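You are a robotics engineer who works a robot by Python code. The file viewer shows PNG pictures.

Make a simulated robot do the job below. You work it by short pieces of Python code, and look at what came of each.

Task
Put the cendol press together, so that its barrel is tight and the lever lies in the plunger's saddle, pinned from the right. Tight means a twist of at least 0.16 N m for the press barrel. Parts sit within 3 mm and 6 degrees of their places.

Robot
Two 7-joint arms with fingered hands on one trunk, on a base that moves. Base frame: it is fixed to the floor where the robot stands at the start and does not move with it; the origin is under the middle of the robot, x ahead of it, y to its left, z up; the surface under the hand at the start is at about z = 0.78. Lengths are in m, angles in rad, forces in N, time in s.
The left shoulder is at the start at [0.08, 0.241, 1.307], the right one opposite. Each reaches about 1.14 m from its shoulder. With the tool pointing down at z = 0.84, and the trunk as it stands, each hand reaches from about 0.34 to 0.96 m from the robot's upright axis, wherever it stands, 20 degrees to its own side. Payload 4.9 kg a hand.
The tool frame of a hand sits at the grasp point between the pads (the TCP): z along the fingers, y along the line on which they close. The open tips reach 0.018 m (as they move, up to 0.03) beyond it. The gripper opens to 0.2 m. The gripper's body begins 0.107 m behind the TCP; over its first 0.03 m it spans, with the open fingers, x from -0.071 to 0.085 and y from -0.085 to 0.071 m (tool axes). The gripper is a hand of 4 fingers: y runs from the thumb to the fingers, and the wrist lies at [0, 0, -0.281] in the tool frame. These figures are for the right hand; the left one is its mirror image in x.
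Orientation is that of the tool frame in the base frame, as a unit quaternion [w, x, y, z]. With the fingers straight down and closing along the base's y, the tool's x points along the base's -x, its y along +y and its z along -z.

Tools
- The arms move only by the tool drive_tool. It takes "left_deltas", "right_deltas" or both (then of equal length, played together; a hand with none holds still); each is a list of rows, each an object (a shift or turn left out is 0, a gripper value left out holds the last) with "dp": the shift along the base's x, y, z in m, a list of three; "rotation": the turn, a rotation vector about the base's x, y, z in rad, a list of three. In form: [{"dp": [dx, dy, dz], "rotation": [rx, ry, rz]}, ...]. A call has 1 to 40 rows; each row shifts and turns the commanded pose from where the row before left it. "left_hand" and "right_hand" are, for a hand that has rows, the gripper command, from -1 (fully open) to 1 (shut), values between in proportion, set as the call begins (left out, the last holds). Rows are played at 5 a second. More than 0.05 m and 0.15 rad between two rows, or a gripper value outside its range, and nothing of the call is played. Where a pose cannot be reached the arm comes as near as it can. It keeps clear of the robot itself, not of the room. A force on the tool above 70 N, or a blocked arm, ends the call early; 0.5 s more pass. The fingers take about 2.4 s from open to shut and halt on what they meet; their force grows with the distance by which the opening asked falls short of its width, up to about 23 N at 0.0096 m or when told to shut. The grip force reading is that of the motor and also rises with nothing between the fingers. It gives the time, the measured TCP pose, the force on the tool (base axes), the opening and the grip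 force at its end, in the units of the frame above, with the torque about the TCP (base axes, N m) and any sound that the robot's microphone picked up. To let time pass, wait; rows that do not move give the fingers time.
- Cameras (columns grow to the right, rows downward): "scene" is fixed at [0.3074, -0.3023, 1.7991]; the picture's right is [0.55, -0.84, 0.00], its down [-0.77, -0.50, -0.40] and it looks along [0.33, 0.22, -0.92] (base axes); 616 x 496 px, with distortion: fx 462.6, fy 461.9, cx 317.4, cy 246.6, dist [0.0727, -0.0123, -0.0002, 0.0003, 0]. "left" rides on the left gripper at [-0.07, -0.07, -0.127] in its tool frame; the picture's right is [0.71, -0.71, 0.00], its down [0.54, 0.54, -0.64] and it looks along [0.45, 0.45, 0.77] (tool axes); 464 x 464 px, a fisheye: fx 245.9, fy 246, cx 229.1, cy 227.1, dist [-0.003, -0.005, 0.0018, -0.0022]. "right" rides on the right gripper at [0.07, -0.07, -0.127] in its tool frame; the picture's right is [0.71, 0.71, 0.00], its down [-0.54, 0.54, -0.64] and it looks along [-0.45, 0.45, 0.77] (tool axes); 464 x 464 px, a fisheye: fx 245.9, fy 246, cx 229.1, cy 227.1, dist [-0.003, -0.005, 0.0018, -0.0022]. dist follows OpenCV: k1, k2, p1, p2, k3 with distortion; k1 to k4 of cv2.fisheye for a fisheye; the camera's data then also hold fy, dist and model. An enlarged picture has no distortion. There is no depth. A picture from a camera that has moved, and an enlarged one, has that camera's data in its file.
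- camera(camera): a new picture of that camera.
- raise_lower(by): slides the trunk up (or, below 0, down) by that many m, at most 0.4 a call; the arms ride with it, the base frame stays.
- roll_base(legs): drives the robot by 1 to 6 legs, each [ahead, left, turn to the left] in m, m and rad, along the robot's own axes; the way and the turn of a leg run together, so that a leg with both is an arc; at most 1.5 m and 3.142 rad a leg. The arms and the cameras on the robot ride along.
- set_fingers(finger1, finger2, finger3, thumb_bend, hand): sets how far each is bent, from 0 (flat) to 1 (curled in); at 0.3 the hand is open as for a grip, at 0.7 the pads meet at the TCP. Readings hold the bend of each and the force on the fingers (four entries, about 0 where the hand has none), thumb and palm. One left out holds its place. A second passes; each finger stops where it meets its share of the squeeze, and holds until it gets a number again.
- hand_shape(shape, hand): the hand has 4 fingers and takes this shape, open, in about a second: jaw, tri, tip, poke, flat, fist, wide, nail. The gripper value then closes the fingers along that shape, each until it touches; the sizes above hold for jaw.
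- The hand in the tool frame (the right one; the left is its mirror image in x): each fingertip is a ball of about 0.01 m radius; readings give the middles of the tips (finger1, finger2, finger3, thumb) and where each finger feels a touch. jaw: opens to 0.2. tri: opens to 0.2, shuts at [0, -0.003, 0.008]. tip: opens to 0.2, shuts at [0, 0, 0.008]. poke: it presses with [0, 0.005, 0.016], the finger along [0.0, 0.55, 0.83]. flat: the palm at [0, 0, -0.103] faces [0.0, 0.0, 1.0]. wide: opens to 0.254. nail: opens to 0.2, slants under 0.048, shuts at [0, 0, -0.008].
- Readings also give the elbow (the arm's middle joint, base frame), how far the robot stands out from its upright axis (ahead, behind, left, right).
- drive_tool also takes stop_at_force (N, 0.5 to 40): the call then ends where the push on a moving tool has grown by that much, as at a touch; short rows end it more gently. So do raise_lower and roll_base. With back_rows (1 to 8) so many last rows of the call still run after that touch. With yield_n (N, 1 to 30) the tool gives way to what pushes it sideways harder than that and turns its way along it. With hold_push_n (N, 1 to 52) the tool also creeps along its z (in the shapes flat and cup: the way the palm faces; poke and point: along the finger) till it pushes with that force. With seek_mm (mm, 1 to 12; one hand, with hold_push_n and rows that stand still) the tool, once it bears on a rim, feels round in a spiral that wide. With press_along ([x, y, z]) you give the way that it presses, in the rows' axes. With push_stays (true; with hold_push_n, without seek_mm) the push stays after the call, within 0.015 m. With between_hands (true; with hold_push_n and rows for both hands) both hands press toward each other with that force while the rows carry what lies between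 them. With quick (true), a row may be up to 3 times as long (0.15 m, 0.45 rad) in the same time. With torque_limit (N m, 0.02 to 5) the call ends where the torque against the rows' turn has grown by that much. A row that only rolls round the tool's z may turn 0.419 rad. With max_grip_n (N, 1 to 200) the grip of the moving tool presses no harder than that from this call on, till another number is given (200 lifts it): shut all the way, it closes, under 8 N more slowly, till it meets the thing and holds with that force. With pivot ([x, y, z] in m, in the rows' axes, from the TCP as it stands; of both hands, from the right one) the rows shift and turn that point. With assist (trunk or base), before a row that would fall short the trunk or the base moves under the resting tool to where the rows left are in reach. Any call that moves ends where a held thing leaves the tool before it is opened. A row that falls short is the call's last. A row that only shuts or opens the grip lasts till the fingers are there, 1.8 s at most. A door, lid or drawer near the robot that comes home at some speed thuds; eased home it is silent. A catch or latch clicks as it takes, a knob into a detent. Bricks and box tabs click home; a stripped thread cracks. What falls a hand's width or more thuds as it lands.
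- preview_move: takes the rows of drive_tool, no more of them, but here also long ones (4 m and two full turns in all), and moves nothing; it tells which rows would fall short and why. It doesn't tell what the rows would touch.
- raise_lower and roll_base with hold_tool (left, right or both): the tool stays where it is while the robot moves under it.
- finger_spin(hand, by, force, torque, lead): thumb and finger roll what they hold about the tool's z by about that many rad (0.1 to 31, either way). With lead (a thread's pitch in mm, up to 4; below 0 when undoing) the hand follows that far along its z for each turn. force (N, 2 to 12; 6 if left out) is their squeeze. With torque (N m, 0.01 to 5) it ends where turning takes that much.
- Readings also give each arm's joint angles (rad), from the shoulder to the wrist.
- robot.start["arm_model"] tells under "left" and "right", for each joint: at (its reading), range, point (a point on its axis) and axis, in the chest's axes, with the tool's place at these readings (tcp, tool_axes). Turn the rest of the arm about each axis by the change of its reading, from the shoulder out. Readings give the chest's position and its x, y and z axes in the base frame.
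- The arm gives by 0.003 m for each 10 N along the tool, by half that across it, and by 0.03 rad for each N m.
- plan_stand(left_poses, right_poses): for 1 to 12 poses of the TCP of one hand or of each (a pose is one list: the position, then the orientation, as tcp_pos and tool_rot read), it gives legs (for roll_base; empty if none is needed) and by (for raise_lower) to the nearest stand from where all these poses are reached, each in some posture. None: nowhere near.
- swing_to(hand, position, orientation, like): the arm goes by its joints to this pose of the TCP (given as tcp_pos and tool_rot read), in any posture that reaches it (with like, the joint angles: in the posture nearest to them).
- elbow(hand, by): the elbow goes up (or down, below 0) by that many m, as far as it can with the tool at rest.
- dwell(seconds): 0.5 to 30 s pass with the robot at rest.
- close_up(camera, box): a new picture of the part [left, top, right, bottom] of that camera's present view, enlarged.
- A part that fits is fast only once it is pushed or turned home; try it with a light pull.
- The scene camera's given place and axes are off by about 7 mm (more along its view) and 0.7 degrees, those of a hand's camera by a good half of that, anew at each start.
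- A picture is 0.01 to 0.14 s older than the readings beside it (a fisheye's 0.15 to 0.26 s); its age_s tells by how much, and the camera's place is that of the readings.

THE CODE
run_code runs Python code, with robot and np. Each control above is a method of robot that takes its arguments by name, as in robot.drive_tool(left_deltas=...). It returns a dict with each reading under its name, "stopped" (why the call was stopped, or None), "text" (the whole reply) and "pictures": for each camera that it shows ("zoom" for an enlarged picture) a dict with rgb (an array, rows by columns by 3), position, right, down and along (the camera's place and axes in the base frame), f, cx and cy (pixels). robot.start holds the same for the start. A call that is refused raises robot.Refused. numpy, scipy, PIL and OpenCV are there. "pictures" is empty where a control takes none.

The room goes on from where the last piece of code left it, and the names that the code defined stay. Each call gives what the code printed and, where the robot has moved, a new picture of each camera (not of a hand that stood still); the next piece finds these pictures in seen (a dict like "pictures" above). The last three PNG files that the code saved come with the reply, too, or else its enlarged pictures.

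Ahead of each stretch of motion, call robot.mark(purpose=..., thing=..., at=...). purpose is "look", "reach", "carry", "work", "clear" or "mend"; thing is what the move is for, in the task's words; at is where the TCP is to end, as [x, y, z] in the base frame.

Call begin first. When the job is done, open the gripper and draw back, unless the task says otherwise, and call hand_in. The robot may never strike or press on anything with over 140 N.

Request:
begin()

```text
The code runs in /workdir/runs/start0.
time_s: 0.0
left_tcp_pos: [0.6356, 0.1566, 1.1168]
left_tool_rot: [-0.002, 0.001, 1.0, 0.0]
left_contact_force: [-0.4, -0.8, -0.3]
left_moment: [0.02, 0.0, 0.05]
left_grip_width: 0.1997
left_grasp_force: 0.1
left_shape: jaw
left_bend: [0.3, 0.3, 0.3, 0.3]
left_finger forces: [0.1, 0.1, 0.1, 0.0, 0.1, 0.0]
left_fingertips: [[-0.1096, -0.0002, 0.0082], [0.0001, 0.1099, 0.0088], [0.1096, 0.0003, 0.0078], [-0.0003, -0.1099, 0.0088]]
left_joint angles: [0.677, 1.353, -1.173, 1.915, 1.484, -2.012, 2.745]
left_elbow: [0.4477, 0.486, 1.2245]
right_tcp_pos: [0.6226, -0.4207, 1.1583]
right_tool_rot: [0.0, 0.0, 1.0, 0.001]
right_contact_force: [-0.7, -0.4, -0.4]
right_moment: [-0.02, 0.08, 0.0]
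right_grip_width: 0.1996
right_grasp_force: 0.1
right_shape: jaw
right_bend: [0.3, 0.3, 0.3, 0.3]
right_finger forces: [0.0, 0.0, 0.0, 0.0, 0.0, 0.0]
right_fingertips: [[0.1086, -0.0005, 0.0079], [0.0007, 0.1085, 0.0084], [-0.1094, -0.0001, 0.0078], [-0.0005, -0.1096, 0.008]]
right_joint angles: [1.131, 1.442, -1.145, 1.861, 1.56, -2.012, -0.871]
right_elbow: [0.3031, -0.6258, 1.2642]
trunk travel left (down, up): [-0.325, 0.515]
robot x, y, heading: [0.0015, 0.0003, 0.003]
stands out: [0.756, 0.3, 0.573, 0.718]
chest position: [0.0054, -0.002, 1.3065]
chest axes: [[1.0, 0.0, -0.0047], [0.0, 1.0, 0.001], [0.0047, -0.001, 1.0]]
at 0 s; pictures: scene, right, left
```

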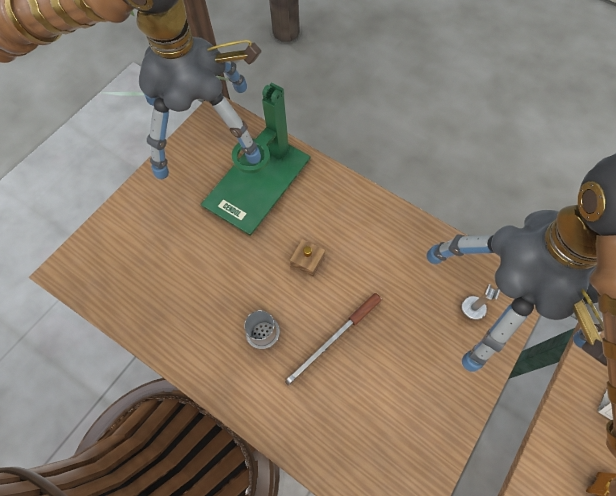

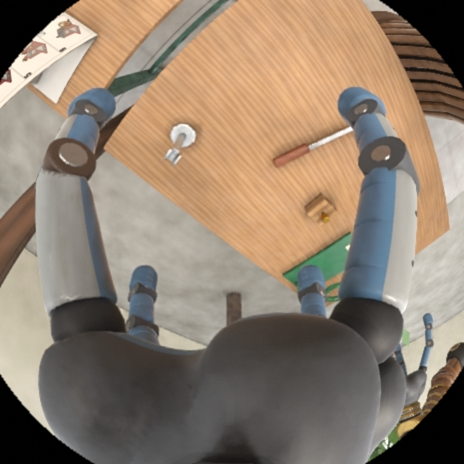

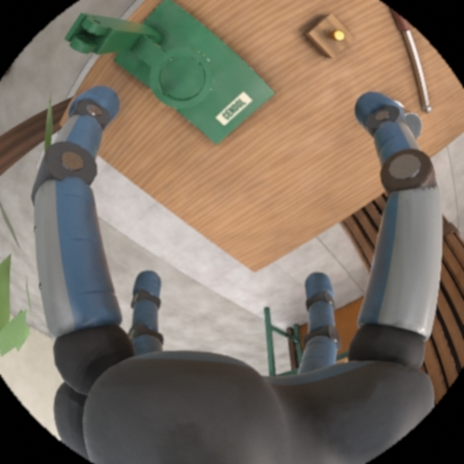

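```python
import json
from PIL import Image
print(robot.start.keys())
print(robot.start['arm_model'])
for k,v in robot.start['pictures'].items():
    print(k,{a:(b if a!='rgb' else b.shape) for a,b in v.items()})
def save(p,name,scale=1):
    im=Image.fromarray(p['rgb'] if isinstance(p,dict) else p)
    if scale!=1: im=im.resize((int(im.width*scale),int(im.height*scale)),Image.LANCZOS)
    im.save(name)
Z={}
def zoom(cam,box,name):
    r=robot.close_up(camera=cam,box=box)
    p=r['pictures']['zoom']; Z[name]=p; save(p,name+'.png')
    print(name,{a:(b if a!='rgb' else b.shape) for a,b in p.items()})
    return p
zoom('scene',[180,70,340,240],'s_stand')
zoom('scene',[230,290,300,360],'s_barrel')
zoom('scene',[445,270,515,335],'s_plunger')
```

```text
dict_keys(['stopped', 'text', 'time_s', 'left_tcp_pos', 'left_tool_rot', 'left_contact_force', 'left_moment', 'left_grip_width', 'left_grasp_force', 'left_shape', 'left_bend', 'left_finger forces', 'left_fingertips', 'left_joint angles', 'left_elbow', 'right_tcp_pos', 'right_tool_rot', 'right_contact_force', 'right_moment', 'right_grip_width', 'right_grasp_force', 'right_shape', 'right_bend', 'right_finger forces', 'right_fingertips', 'right_joint angles', 'right_elbow', 'trunk travel left (down, up)', 'robot x, y, heading', 'stands out', 'chest position', 'chest axes', 'pictures', 'arm_model'])
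{'left': {'at': [0.67719, 1.35333, -1.17304, 1.91515, 1.4837, -2.01306, 2.7447], 'range': [[-1.8675, 1.8675], [-1.15192, 2.16421], [-2.56563, 2.56563], [0.03491, 2.56563], [-2.86234, 2.86234], [-2.00713, 2.00713], [-3.00197, 3.00197]], 'point': [[0.0734, 0.2423, 0.1106], [0.0739, 0.2422, 0.0003], [0.1761, 0.3243, -0.0283], [0.4412, 0.4882, -0.0791], [0.5256, 0.3927, -0.0251], [0.6227, 0.1588, 0.096], [0.6233, 0.1588, 0.026]], 'axis': [[-0.0047, 0.001, 1.0], [0.6266, -0.7793, 0.0037], [-0.7619, -0.6117, 0.2128], [0.0919, -0.4273, -0.8994], [-0.3462, 0.8332, -0.4312], [-0.9221, -0.3868, -0.0071], [-0.0079, 0.0007, 1.0]], 'slides': [False, False, False, False, False, False, False], 'tcp': [0.625, 0.1586, -0.1847], 'tool_axes': [[-1.0, -0.0003, -0.0079], [-0.0003, 1.0, -0.0007], [0.0079, -0.0007, -1.0]]}, 'right': {'at': [1.13045, 1.44094, -1.14476, 1.86104, 1.55963, -2.01219, -0.87144], 'range': [[-1.8675, 1.8675], [-1.15192, 2.16421], [-2.56563, 2.56563], [0.03491, 2.56563], [-2.86234, 2.86234], [-2.00713, 2.00713], [-3.00197, 3.00197]], 'point': [[0.0734, -0.2395, 0.111], [0.0739, -0.2396, 0.0007], [0.1307, -0.36, -0.0163], [0.2981, -0.6268, -0.0388], [0.4158, -0.5814, 0.0182], [0.609, -0.4178, 0.1395], [0.6097, -0.418, 0.0695]], 'axis': [[0.0047, -0.001, -1.0], [-0.9046, -0.4262, -0.0038], [0.4232, -0.8971, -0.1267], [-0.3277, -0.2819, 0.9017], [0.6883, 0.5826, 0.4323], [0.6435, -0.7654, 0.007], [0.0088, -0.0018, -1.0]], 'slides': [False, False, False, False, False, False, False], 'tcp': [0.6115, -0.4183, -0.1412], 'tool_axes': [[-1.0, 0.0003, -0.0088], [0.0003, 1.0, -0.0018], [0.0088, -0.0018, -1.0]]}}
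scene {'position': array([ 0.3074, -0.3023,  1.7991]), 'right': array([ 0.546 , -0.8378,  0.    ]), 'down': array([-0.769 , -0.5012, -0.3968]), 'along': array([ 0.3324,  0.2167, -0.9179]), 'f': 462.6, 'cx': 317.4, 'cy': 246.6, 'fy': 461.9, 'dist': array([ 0.0727, -0.0123, -0.0002,  0.0003,  0.    ]), 'model': 'radial', 'age_s': 0.109, 'rgb': (496, 616, 3)}
right {'position': array([ 0.5523, -0.4906,  1.2852]), 'right': array([-0.7065,  0.7077,  0.0009]), 'down': array([0.543 , 0.5414, 0.6419]), 'along': array([ 0.4538,  0.454 , -0.7668]), 'f': 245.9, 'cx': 229.1, 'cy': 227.1, 'fy': 246.0, 'dist': array([-0.003 , -0.005 ,  0.0018, -0.0022]), 'model': 'fisheye', 'age_s': 0.224, 'rgb': (464, 464, 3)}
left {'position': array([0.7059, 0.0863, 1.243 ]), 'right': array([-0.7063, -0.7079,  0.001 ]), 'down': array([-0.5403,  0.5401,  0.6452]), 'along': array([-0.4572,  0.4552, -0.764 ]), 'f': 245.9, 'cx': 229.1, 'cy': 227.1, 'fy': 246.0, 'dist': array([-0.003 , -0.005 ,  0.0018, -0.0022]), 'model': 'fisheye', 'age_s': 0.207, 'rgb': (464, 464, 3)}
s_stand {'position': array([ 0.3074, -0.3023,  1.7991]), 'right': array([ 0.546 , -0.8378,  0.    ]), 'down': array([-0.769 , -0.5012, -0.3968]), 'along': array([ 0.3324,  0.2167, -0.9179]), 'f': 1374.6, 'cx': 477.2, 'cy': 520.0, 'age_s': 0.109, 'rgb': (500, 616, 3)}
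s_barrel {'position': array([ 0.3074, -0.3023,  1.7991]), 'right': array([ 0.546 , -0.8378,  0.    ]), 'down': array([-0.769 , -0.5012, -0.3968]), 'along': array([ 0.3324,  0.2167, -0.9179]), 'f': 3320.9, 'cx': 683.0, 'cy': -311.5, 'age_s': 0.109, 'rgb': (500, 616, 3)}
s_plunger {'position': array([ 0.3074, -0.3023,  1.7991]), 'right': array([ 0.546 , -0.8378,  0.    ]), 'down': array([-0.769 , -0.5012, -0.3968]), 'along': array([ 0.3324,  0.2167, -0.9179]), 'f': 3576.4, 'cx': -935.2, 'cy': -179.0, 'age_s': 0.109, 'rgb': (500, 616, 3)}
at 0 s; pictures: s_stand.png, s_barrel.png, s_plunger.png
```

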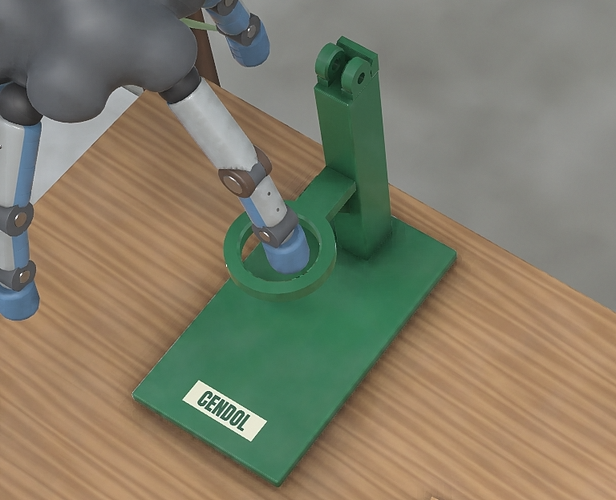

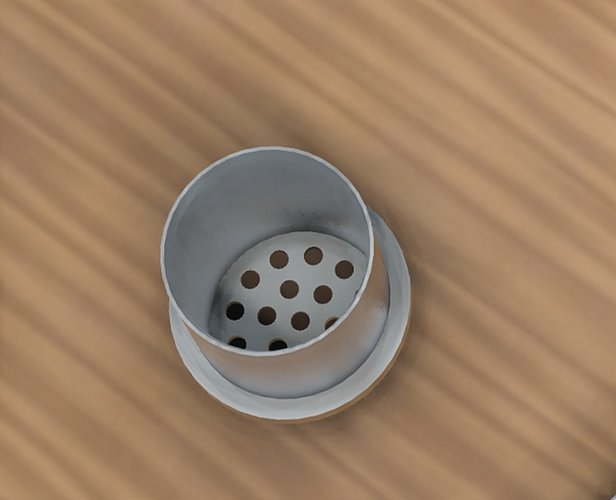

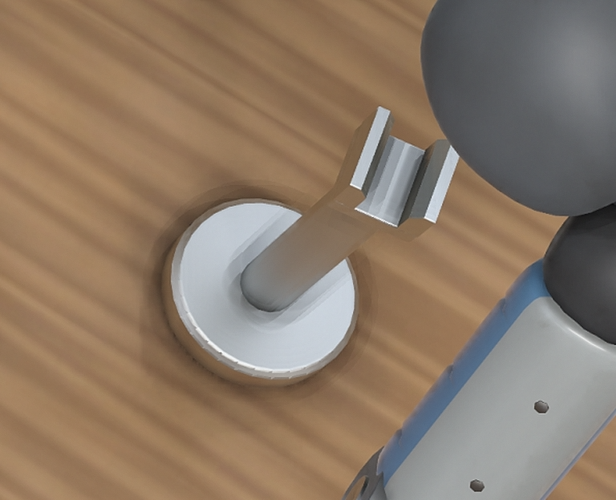

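```python
zoom('scene',[280,228,335,283],'s_pin')
zoom('scene',[275,285,390,395],'s_lever')
zoom('left',[55,0,225,120],'l_stand')
```

```text
s_pin {'position': array([ 0.3074, -0.3023,  1.7991]), 'right': array([ 0.546 , -0.8378,  0.    ]), 'down': array([-0.769 , -0.5012, -0.3968]), 'along': array([ 0.3324,  0.2167, -0.9179]), 'f': 4202.0, 'cx': 397.7, 'cy': 169.1, 'age_s': 0.109, 'rgb': (500, 616, 3)}
s_lever {'position': array([ 0.3074, -0.3023,  1.7991]), 'right': array([ 0.546 , -0.8378,  0.    ]), 'down': array([-0.769 , -0.5012, -0.3968]), 'along': array([ 0.3324,  0.2167, -0.9179]), 'f': 2121.1, 'cx': 238.8, 'cy': -176.2, 'age_s': 0.109, 'rgb': (500, 616, 3)}
l_stand {'position': array([0.7059, 0.0863, 1.243 ]), 'right': array([-0.7063, -0.7079,  0.001 ]), 'down': array([-0.5403,  0.5401,  0.6452]), 'along': array([-0.4572,  0.4552, -0.764 ]), 'f': 218.2, 'cx': 467.7, 'cy': 467.7, 'age_s': 0.207, 'rgb': (464, 464, 3)}
at 0 s; pictures: s_pin.png, s_lever.png, l_stand.png
```

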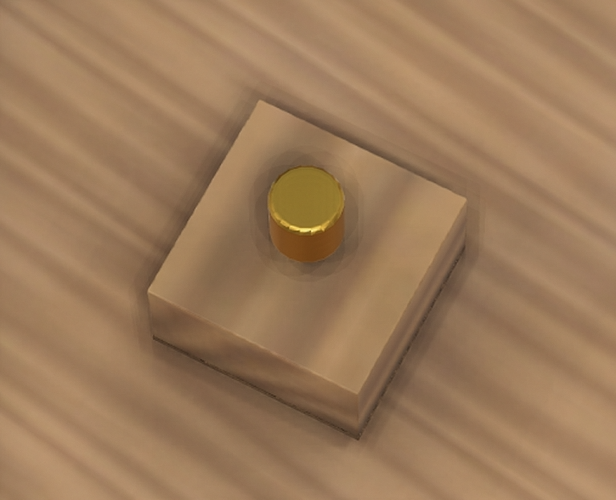

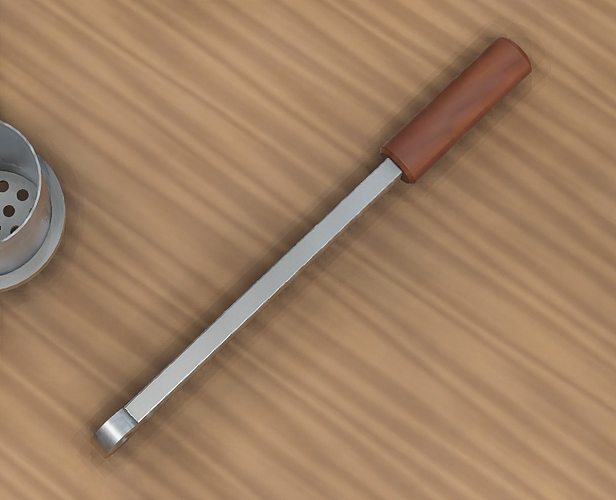

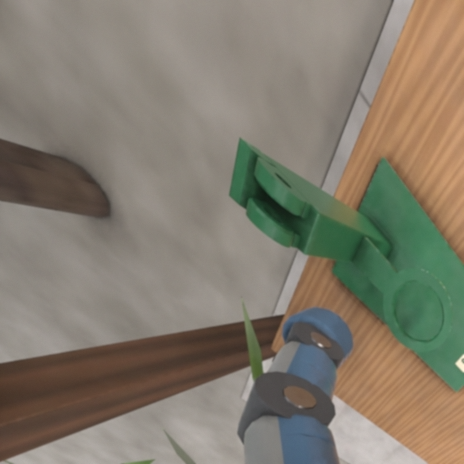

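```python
zoom('scene',[275,355,320,395],'s_levertip')
zoom('scene',[250,75,300,125],'s_clevis')
zoom('left',[140,35,225,120],'l_ring')
```

```text
s_levertip {'position': array([ 0.3074, -0.3023,  1.7991]), 'right': array([ 0.546 , -0.8378,  0.    ]), 'down': array([-0.769 , -0.5012, -0.3968]), 'along': array([ 0.3324,  0.2167, -0.9179]), 'f': 5870.8, 'cx': 559.7, 'cy': -1372.1, 'age_s': 0.109, 'rgb': (500, 616, 3)}
s_clevis {'position': array([ 0.3074, -0.3023,  1.7991]), 'right': array([ 0.546 , -0.8378,  0.    ]), 'down': array([-0.769 , -0.5012, -0.3968]), 'along': array([ 0.3324,  0.2167, -0.9179]), 'f': 4702.4, 'cx': 736.1, 'cy': 1730.0, 'age_s': 0.109, 'rgb': (500, 616, 3)}
l_ring {'position': array([0.7059, 0.0863, 1.243 ]), 'right': array([-0.7063, -0.7079,  0.001 ]), 'down': array([-0.5403,  0.5401,  0.6452]), 'along': array([-0.4572,  0.4552, -0.764 ]), 'f': 774.3, 'cx': 430.1, 'cy': 824.2, 'age_s': 0.207, 'rgb': (464, 464, 3)}
at 0 s; pictures: s_levertip.png, s_clevis.png, l_ring.png
```

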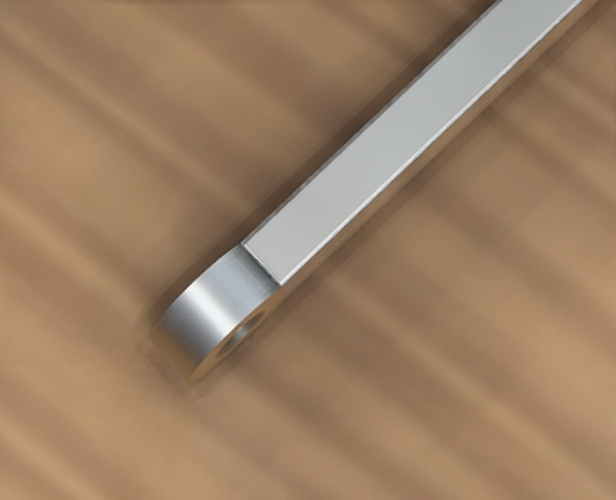

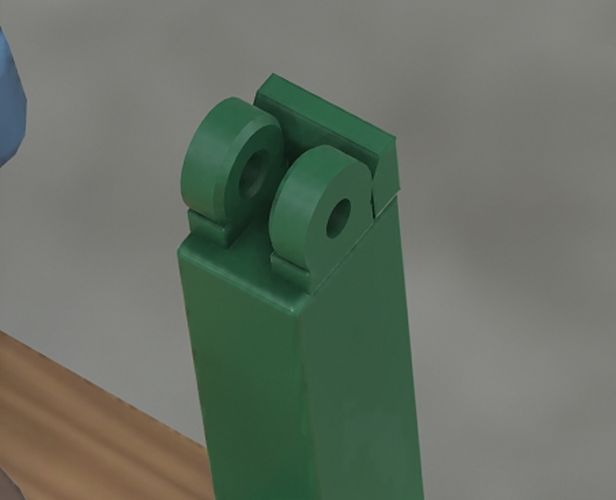

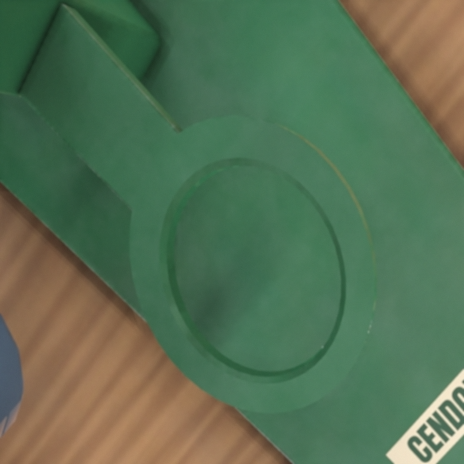

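```python
import cv2
from scipy.spatial.transform import Rotation as Rot
from scipy.optimize import least_squares
np.set_printoptions(precision=4,suppress=True,linewidth=150)
def Rc(p):
    R=np.array([p['right'],p['down'],p['along']],float)
    u,s,vt=np.linalg.svd(R); return u@vt
def ray(p,uv):
    K=np.array([[p['f'],0,p['cx']],[0,p.get('fy',p['f']),p['cy']],[0,0,1.]])
    uv=np.array(uv,float).reshape(1,1,2)
    m=p.get('model')
    if m=='fisheye': n=cv2.fisheye.undistortPoints(uv,K,np.array(p['dist'],float)).ravel()
    elif m=='radial': n=cv2.undistortPoints(uv,K,np.array(p['dist'],float)).ravel()
    else: n=np.array([(uv[0,0,0]-p['cx'])/p['f'],(uv[0,0,1]-p['cy'])/p['f']])
    d=Rc(p).T@np.array([n[0],n[1],1.]); return np.array(p['position'],float),d/np.linalg.norm(d)
def onz(p,uv,z):
    o,d=ray(p,uv); return o+d*(z-o[2])/d[2]
def proj(p,X):
    X=np.atleast_2d(np.array(X,float)); c=(X-np.array(p['position']))@Rc(p).T
    K=np.array([[p['f'],0,p['cx']],[0,p.get('fy',p['f']),p['cy']],[0,0,1.]])
    m=p.get('model')
    if m=='fisheye':
        r=np.hypot(c[:,0],c[:,1]); th=np.arctan2(r,c[:,2]); k=p['dist']
        td=th*(1+k[0]*th**2+k[1]*th**4+k[2]*th**6+k[3]*th**8)
        n=c[:,:2]/np.maximum(r,1e-12)[:,None]*td[:,None]
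        return n*[K[0,0],K[1,1]]+[K[0,2],K[1,2]]
    if m=='radial':
        return cv2.projectPoints(c,np.zeros(3),np.zeros(3),K,np.array(p['dist'],float))[0].reshape(-1,2)
    return c[:,:2]/c[:,2:]*p['f']+[p['cx'],p['cy']]
def tri(*obs):
    A=np.zeros((3,3));b=np.zeros(3);rs=[]
    for p,uv in obs:
        o,d=ray(p,uv);M=np.eye(3)-np.outer(d,d);A+=M;b+=M@o;rs.append((o,M))
    X=np.linalg.solve(A,b); return X,np.array([np.linalg.norm(M@(X-o)) for o,M in rs])
S0=robot.start['pictures']
zoom('left',[300,5,365,70],'l_pin')
zoom('right',[155,115,210,170],'r_plunger')
zoom('left',[380,90,435,145],'l_barrel')
```

```text
l_pin {'position': array([0.7059, 0.0863, 1.243 ]), 'right': array([-0.7063, -0.7079,  0.001 ]), 'down': array([-0.5403,  0.5401,  0.6452]), 'along': array([-0.4572,  0.4552, -0.764 ]), 'f': 588.6, 'cx': -151.8, 'cy': 918.1, 'age_s': 0.207, 'rgb': (464, 464, 3)}
r_plunger {'position': array([ 0.5523, -0.4906,  1.2852]), 'right': array([-0.7065,  0.7077,  0.0009]), 'down': array([0.543 , 0.5414, 0.6419]), 'along': array([ 0.4538,  0.454 , -0.7668]), 'f': 1710.6, 'cx': 586.9, 'cy': 868.8, 'age_s': 0.224, 'rgb': (464, 464, 3)}
l_barrel {'position': array([0.7059, 0.0863, 1.243 ]), 'right': array([-0.7063, -0.7079,  0.001 ]), 'down': array([-0.5403,  0.5401,  0.6452]), 'along': array([-0.4572,  0.4552, -0.764 ]), 'f': 774.3, 'cx': -573.6, 'cy': 733.0, 'age_s': 0.207, 'rgb': (464, 464, 3)}
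at 0 s; pictures: l_pin.png, r_plunger.png, l_barrel.png
```

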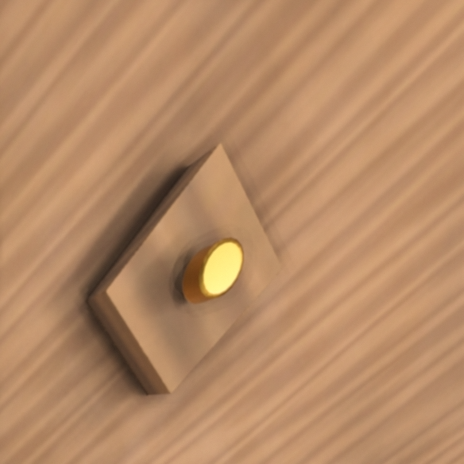

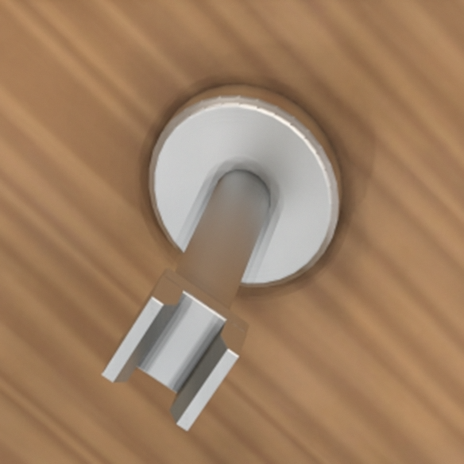

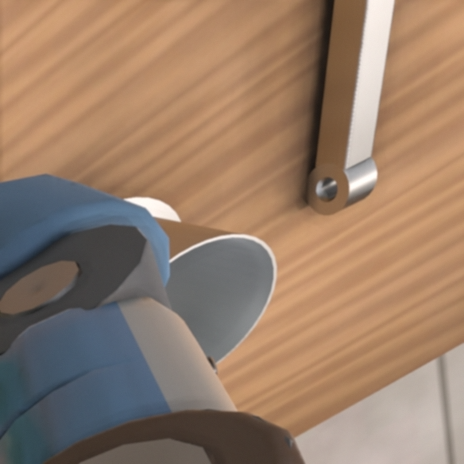

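```python
zoom('right',[295,185,345,235],'r_pin')
zoom('right',[268,100,368,200],'r_lever')
zoom('left',[130,0,290,160],'l_base')
```

```text
r_pin {'position': array([ 0.5523, -0.4906,  1.2852]), 'right': array([-0.7065,  0.7077,  0.0009]), 'down': array([0.543 , 0.5414, 0.6419]), 'along': array([ 0.4538,  0.454 , -0.7668]), 'f': 1730.9, 'cx': -452.7, 'cy': 363.6, 'age_s': 0.224, 'rgb': (464, 464, 3)}
r_lever {'position': array([ 0.5523, -0.4906,  1.2852]), 'right': array([-0.7065,  0.7077,  0.0009]), 'down': array([0.543 , 0.5414, 0.6419]), 'along': array([ 0.4538,  0.454 , -0.7668]), 'f': 839.7, 'cx': -134.8, 'cy': 552.3, 'age_s': 0.224, 'rgb': (464, 464, 3)}
l_base {'position': array([0.7059, 0.0863, 1.243 ]), 'right': array([-0.7063, -0.7079,  0.001 ]), 'down': array([-0.5403,  0.5401,  0.6452]), 'along': array([-0.4572,  0.4552, -0.764 ]), 'f': 386.6, 'cx': 284.7, 'cy': 572.1, 'age_s': 0.207, 'rgb': (464, 464, 3)}
at 0 s; pictures: r_pin.png, r_lever.png, l_base.png
```

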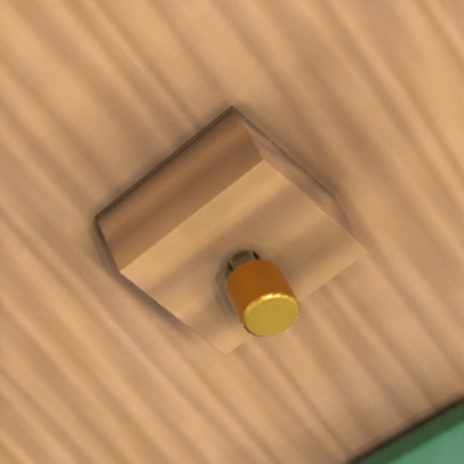

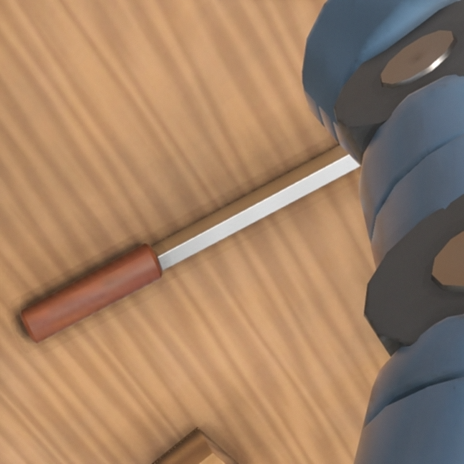

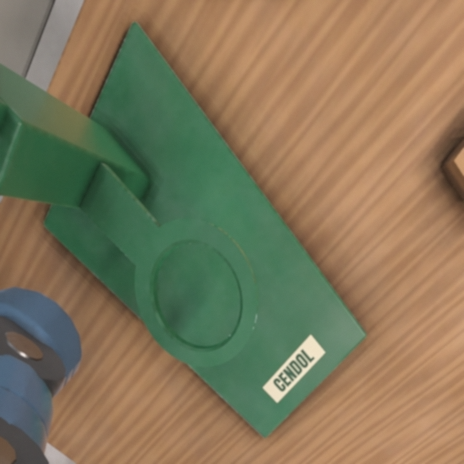

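```python
def T(name,*obs):
    X,e=tri(*[(Z[n],uv) for n,uv in obs]); print(name,X,e*1000); return X
T('blkA',('s_pin',(261,99)),('r_pin',(229,354)),('l_pin',(105,290)))
T('blkB',('s_pin',(467,199)),('r_pin',(120,272)),('l_pin',(220,143)))
T('blkC',('s_pin',(359,394)),('r_pin',(265,160)),('l_pin',(284,270)))
T('blkD',('s_pin',(148,291)),('r_pin',(367,254)),('l_pin',(168,394)))
T('blkCb',('s_pin',(359,438)),('r_pin',(232,106)))
T('blkDb',('s_pin',(153,338)),('l_pin',(149,394)))
T('pin',('s_pin',(306,199)),('r_pin',(271,315)),('l_pin',(221,267)))
T('pin rl',('r_pin',(271,315)),('l_pin',(221,267)))
T('base NR',('s_stand',(278,483)),('l_base',(366,335)))
T('base NL',('s_stand',(133,393)),('l_base',(265,436)))
T('base FR',('s_stand',(457,253)),('l_base',(136,21)))
T('ring',('s_stand',(279,246)),('l_ring',(252,263)))
T('backstop R top far',('s_clevis',(395,136)),('l_stand',(240,138)))
T('backstop L top far',('s_clevis',(274,73)),('l_stand',(229,194)))
T('hole R',('s_clevis',(338,217)),('l_stand',(283,181)))
T('pl prong L near',('s_plunger',(351,186)),('r_plunger',(238,355)))
T('pl prong L far',('s_plunger',(379,106)),('r_plunger',(187,431)))
T('pl prong R near',('s_plunger',(436,222)),('r_plunger',(153,297)))
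T('pl disc',('s_plunger',(265,287)),('r_plunger',(243,192)))
T('lever eye',('s_levertip',(200,305)),('l_barrel',(358,178)))
T('handle end',('s_lever',(517,52)),('r_lever',(27,326)))
T('handle start',('s_lever',(398,166)),('r_lever',(155,260)))
```

```text
blkA [ 0.656  -0.0378  0.8169] [7.9842 6.8379 5.7765]
blkB [ 0.6616 -0.0972  0.8181] [7.6857 7.3771 6.3274]
blkC [ 0.6025 -0.103   0.8193] [7.3118 8.1968 7.1352]
blkD [ 0.598  -0.0428  0.8164] [7.056  7.8879 6.7116]
blkCb [ 0.6114 -0.0914  0.7602] [2.3561 2.3561]
blkDb [ 0.5951 -0.0409  0.8035] [0.1574 0.1574]
pin [ 0.6298 -0.0702  0.8464] [7.6416 7.6484 6.386 ]
pin rl [ 0.628  -0.0748  0.8433] [5.2686 5.2686]
base NR [0.6045 0.0778 0.8167] [0.7745 0.7745]
base NL [0.6052 0.2191 0.819 ] [4.164 4.164]
base FR [0.8517 0.0749 0.8291] [2.207 2.207]
ring [0.7281 0.1452 0.9359] [3.1402 3.1402]
backstop R top far [0.8374 0.1296 1.0419] [4.1352 4.1352]
backstop L top far [0.8274 0.1512 1.057 ] [3.6531 3.6531]
hole R [0.8156 0.1285 1.0414] [3.1475 3.1475]
pl prong L near [ 0.7311 -0.4305  0.894 ] [1.4243 1.4243]
pl prong L far [ 0.7563 -0.4273  0.8925] [1.4059 1.4059]
pl prong R near [ 0.7336 -0.4533  0.8949] [1.6169 1.6169]
pl disc [ 0.7474 -0.4407  0.7676] [1.8636 1.8636]
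lever eye [ 0.3843 -0.1849  0.8166] [2.0875 2.0875]
handle end [ 0.6483 -0.2467  0.7721] [2.6014 2.6014]
handle start [ 0.565  -0.2274  0.7766] [2.2368 2.2368]
at 0 s; pictures: none, as the robot has not moved
```

```python
from PIL import ImageDraw
def qR(q): return Rot.from_quat([q[1],q[2],q[3],q[0]]).as_matrix()
def tips(r,h): return np.array(r[h+'_tcp_pos'])+np.array(r[h+'_fingertips'])@qR(r[h+'_tool_rot']).T
st=robot.start
print(tips(st,'left'),tips(st,'right'))
print(proj(S0['scene'],tips(st,'left')),proj(S0['scene'],tips(st,'right')))
print(proj(S0['left'],tips(st,'left')),proj(S0['right'],tips(st,'right')))
def zq(cam,box,name):
    r=robot.close_up(camera=cam,box=[int(round(b)) for b in box]); p=r['pictures']['zoom']; Z[name]=p; return p
def zc(cam,uv,half,name):
    W,H=(616,496) if cam=='scene' else (464,464)
    u=min(max(uv[0],half),W-half); v=min(max(uv[1],half),H-half)
    return zq(cam,[u-half,v-half,u+half,v+half],name)
def sphere_outline(p,X,r,n=48):
    d=X-np.array(p['position']);d/=np.linalg.norm(d);a=np.cross(d,[0.3,0.5,0.8]);a/=np.linalg.norm(a);b=np.cross(d,a)
    t=np.linspace(0,2*np.pi,n);return proj(p,X+r*(np.outer(np.cos(t),a)+np.outer(np.sin(t),b)))
def montage(ims,name,cols=3):
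    w=max(i.width for i in ims);h=max(i.height for i in ims);rows=(len(ims)+cols-1)//cols
    M=Image.new('RGB',(w*min(cols,len(ims)),h*rows))
    for k,i in enumerate(ims): M.paste(i,((k%cols)*w,(k//cols)*h))
    M.save(name)
ims=[]
for h in ['left','right']:
    for k,X in enumerate(tips(st,h)):
        uv=proj(S0['scene'],X)[0]
        if not(0<uv[0]<616 and 0<uv[1]<496): continue
        p=zc('scene',uv,35,f's_tip_{h}{k}')
        im=Image.fromarray(p['rgb']);d=ImageDraw.Draw(im)
        d.line([tuple(x) for x in sphere_outline(p,X,0.01)],fill=(255,0,0));d.text((5,5),f'{h}{k}',fill=(255,255,0))
        ims.append(im)
montage(ims,'tips_scene.png',3)
for h in ['left','right']:
    ims=[]
    for k,X in enumerate(tips(st,h)):
        uv=proj(S0[h],X)[0]
        p=zc(h,uv,40,f'{h}_tip{k}')
        im=Image.fromarray(p['rgb']);d=ImageDraw.Draw(im)
        d.line([tuple(x) for x in sphere_outline(p,X,0.01)],fill=(255,0,0));d.text((5,5),f'{h}{k}',fill=(255,255,0))
        ims.append(im)
    montage(ims,f'tips_{h}.png',2)
```

```text
[[0.7452 0.1562 1.1082]
 [0.6357 0.2665 1.108 ]
 [0.526  0.1571 1.1094]
 [0.6356 0.0467 1.108 ]] [[ 0.514  -0.4212  1.1504]
 [ 0.6219 -0.3122  1.1501]
 [ 0.732  -0.4208  1.1505]
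 [ 0.6231 -0.5303  1.1501]]
[[240.3334  91.5144]
 [156.4503 104.2112]
 [163.4567 174.406 ]
 [253.2608 159.9212]] [[473.2415 362.3888]
 [437.2911 260.3033]
 [536.2563 240.1313]
 [581.8148 340.2857]]
[[ 96.775  106.4679]
 [145.5206 278.6695]
 [311.6131 280.0716]
 [361.3911 106.6938]] [[359.3583 107.6152]
 [311.9689 278.4485]
 [145.7196 279.6304]
 [ 95.9856 108.3227]]
at 0 s; pictures: tips_scene.png, tips_left.png, tips_right.png
```

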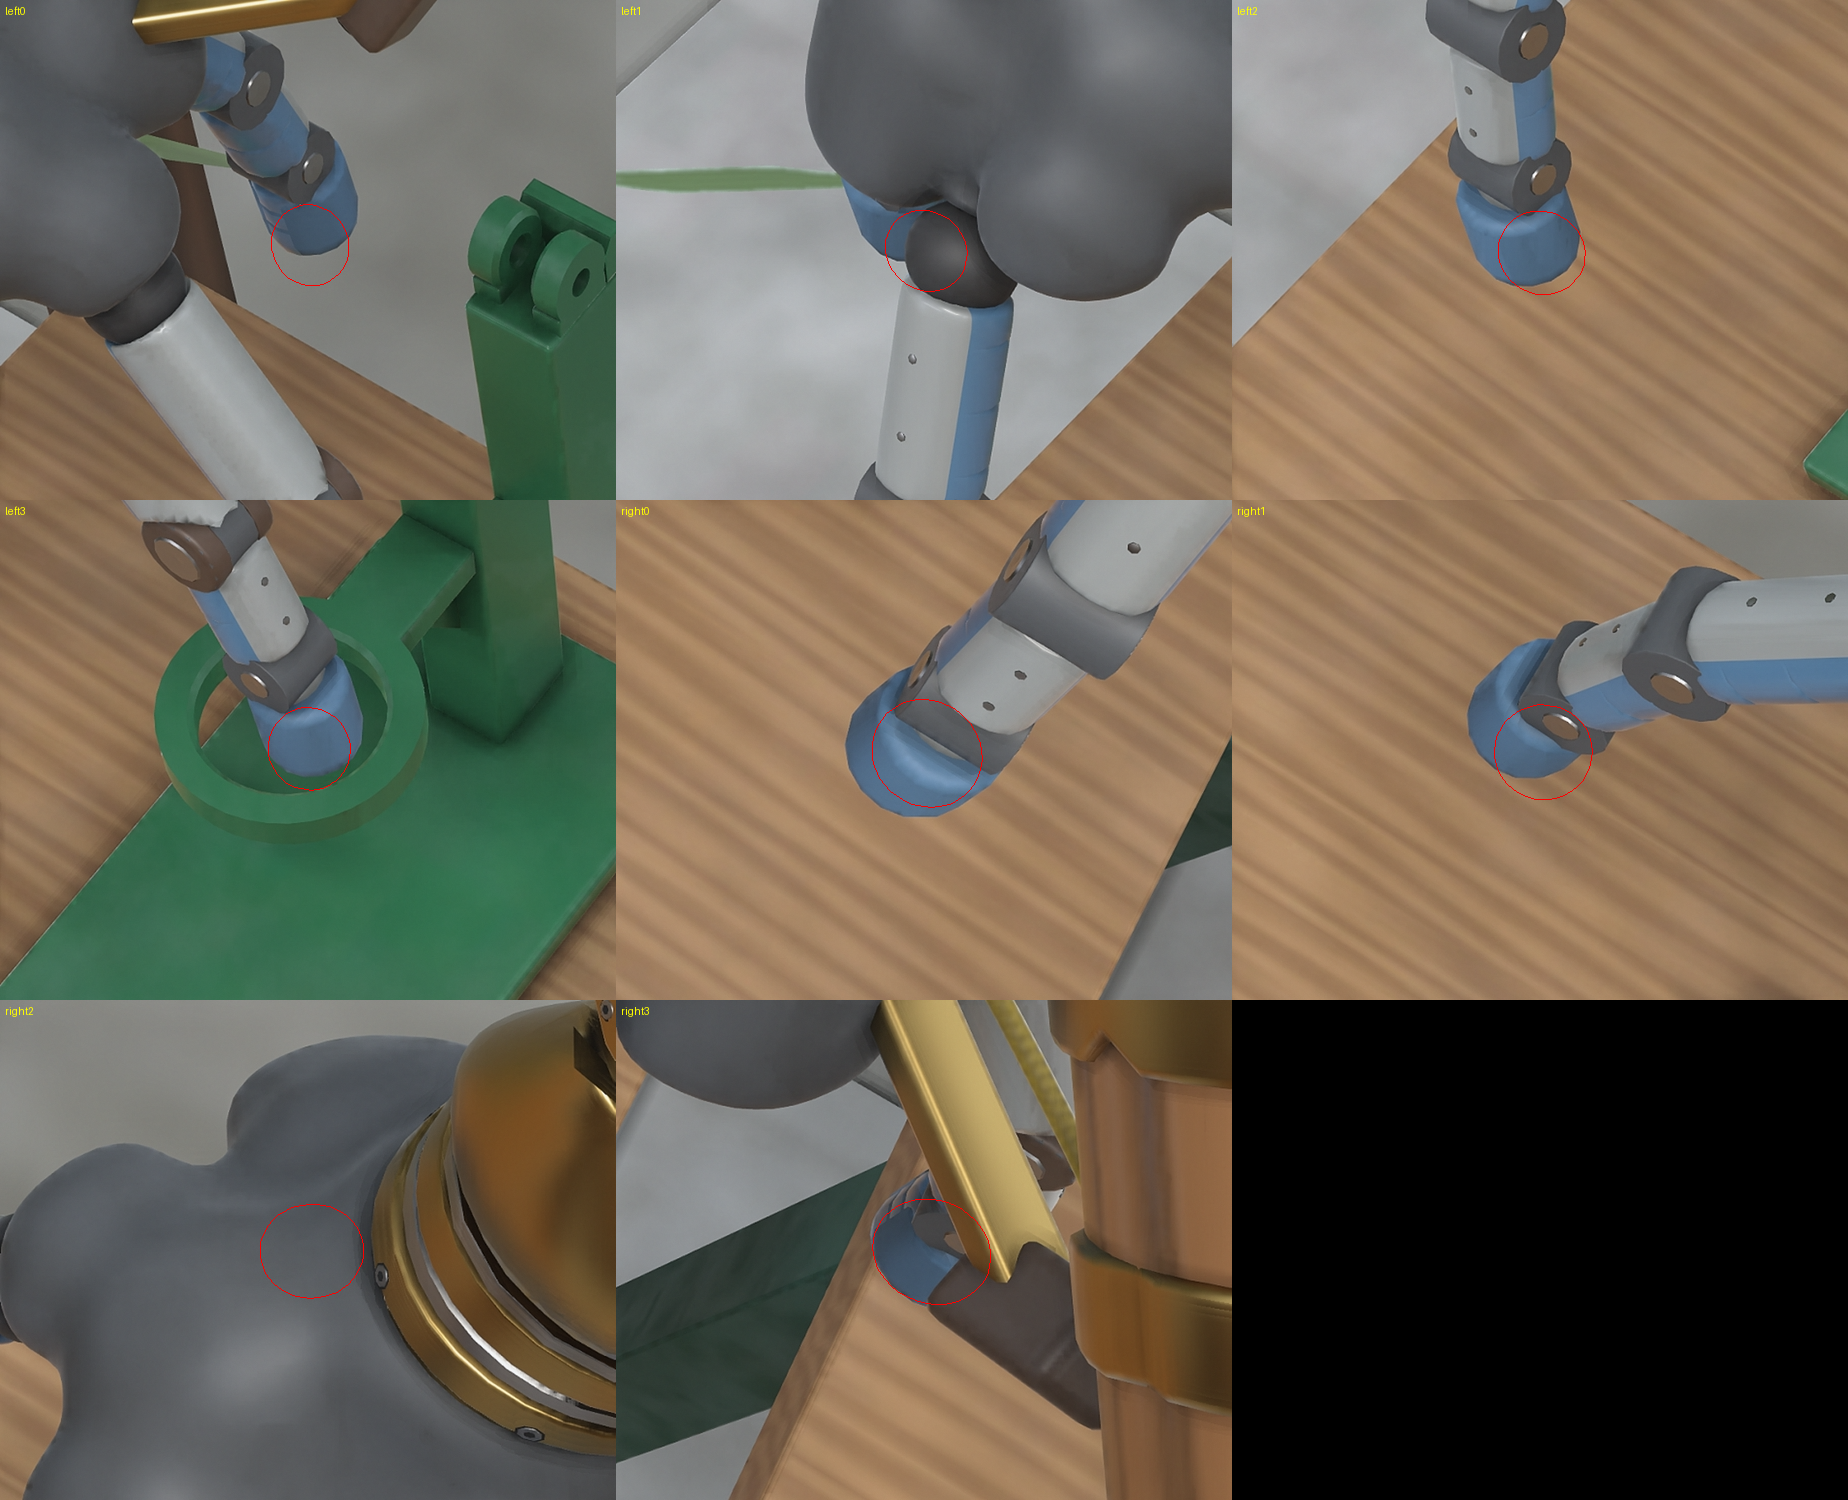

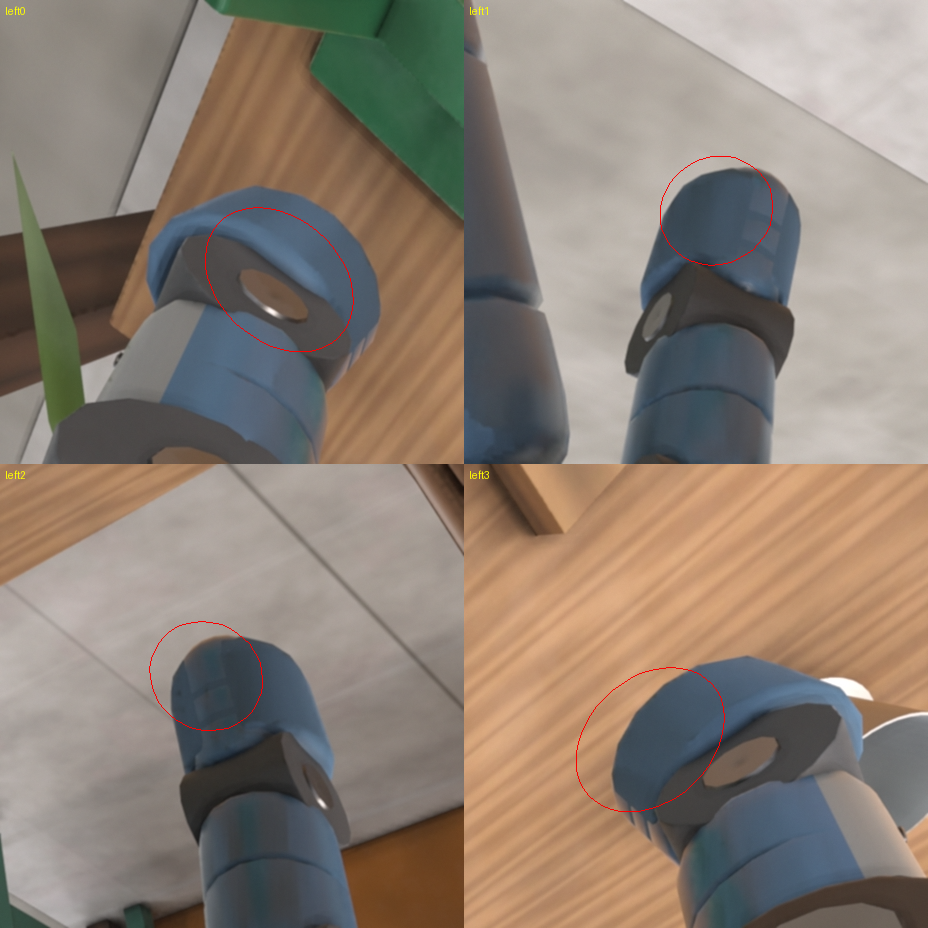

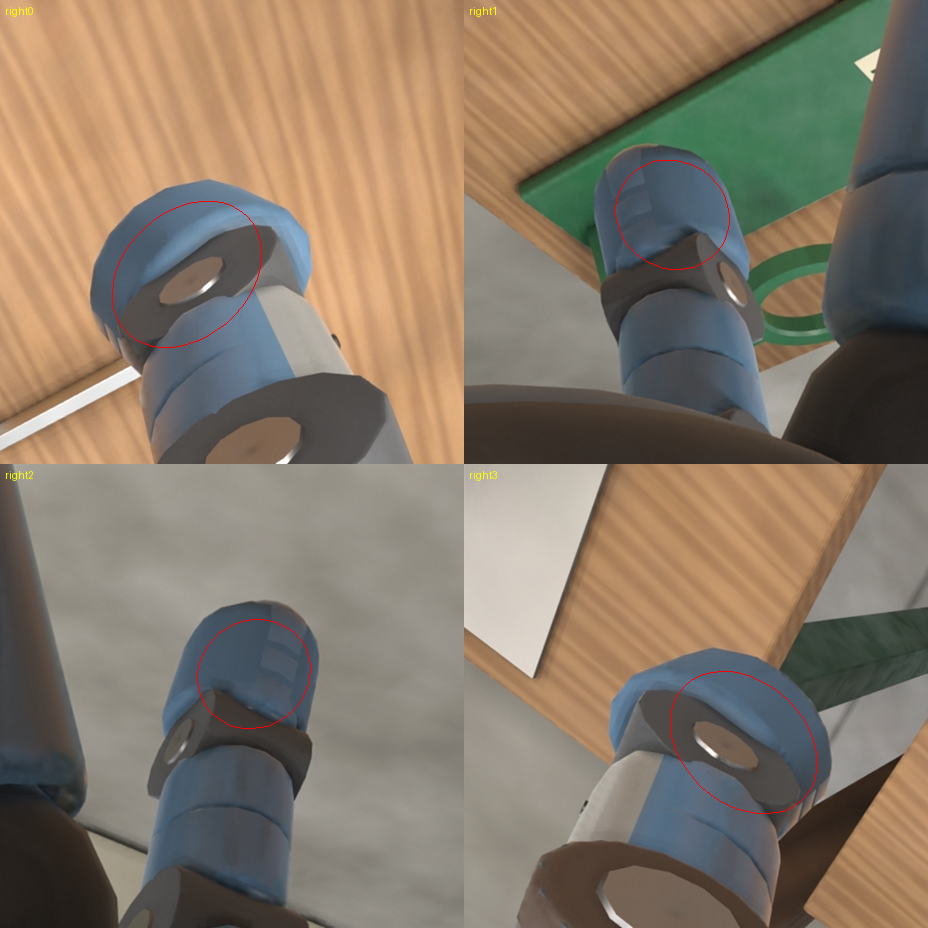

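```python
ims=[]
for h,pts in [('left',[(71,160),(143,332),(318,338),(405,170)]),('right',[(381,153),(318,335),(140,332),(73,153)])]:
    for k,uv in enumerate(pts):
        p=zc(h,uv,35,f'{h}_mid{k}')
        im=Image.fromarray(p['rgb']);d=ImageDraw.Draw(im);d.text((5,5),f'{h}{k}',fill=(255,255,0));ims.append(im)
montage(ims,'mids.png',4)
ims=[]
for cam,uv,half,n in [('scene',(232,210),25,'s_label'),('left',(233,108),30,'l_label'),('scene',(35,277),25,'s_corner'),('left',(254,268),25,'l_corner'),('right',(445,232),18,'r_corner'),('scene',(300,158),25,'s_baseFR')]:
    p=zc(cam,uv,half,n);im=Image.fromarray(p['rgb']);d=ImageDraw.Draw(im);d.text((5,5),n,fill=(255,255,0));ims.append(im)
montage(ims,'feat.png',3)
ims=[]
for cam,uv,half,n in [('scene',(515,372),25,'s_bar'),('right',(130,85),30,'r_bar'),('scene',(570,335),25,'s_bar2'),('left',(88,35),28,'l_clevis'),('right',(335,292),22,'r_ring'),('left',(422,100),22,'l_eye')]:
    p=zc(cam,uv,half,n);im=Image.fromarray(p['rgb']);d=ImageDraw.Draw(im);d.text((5,5),n,fill=(255,255,0));ims.append(im)
montage(ims,'feat2.png',3)
```

```text
at 0 s; pictures: mids.png, feat.png, feat2.png
```

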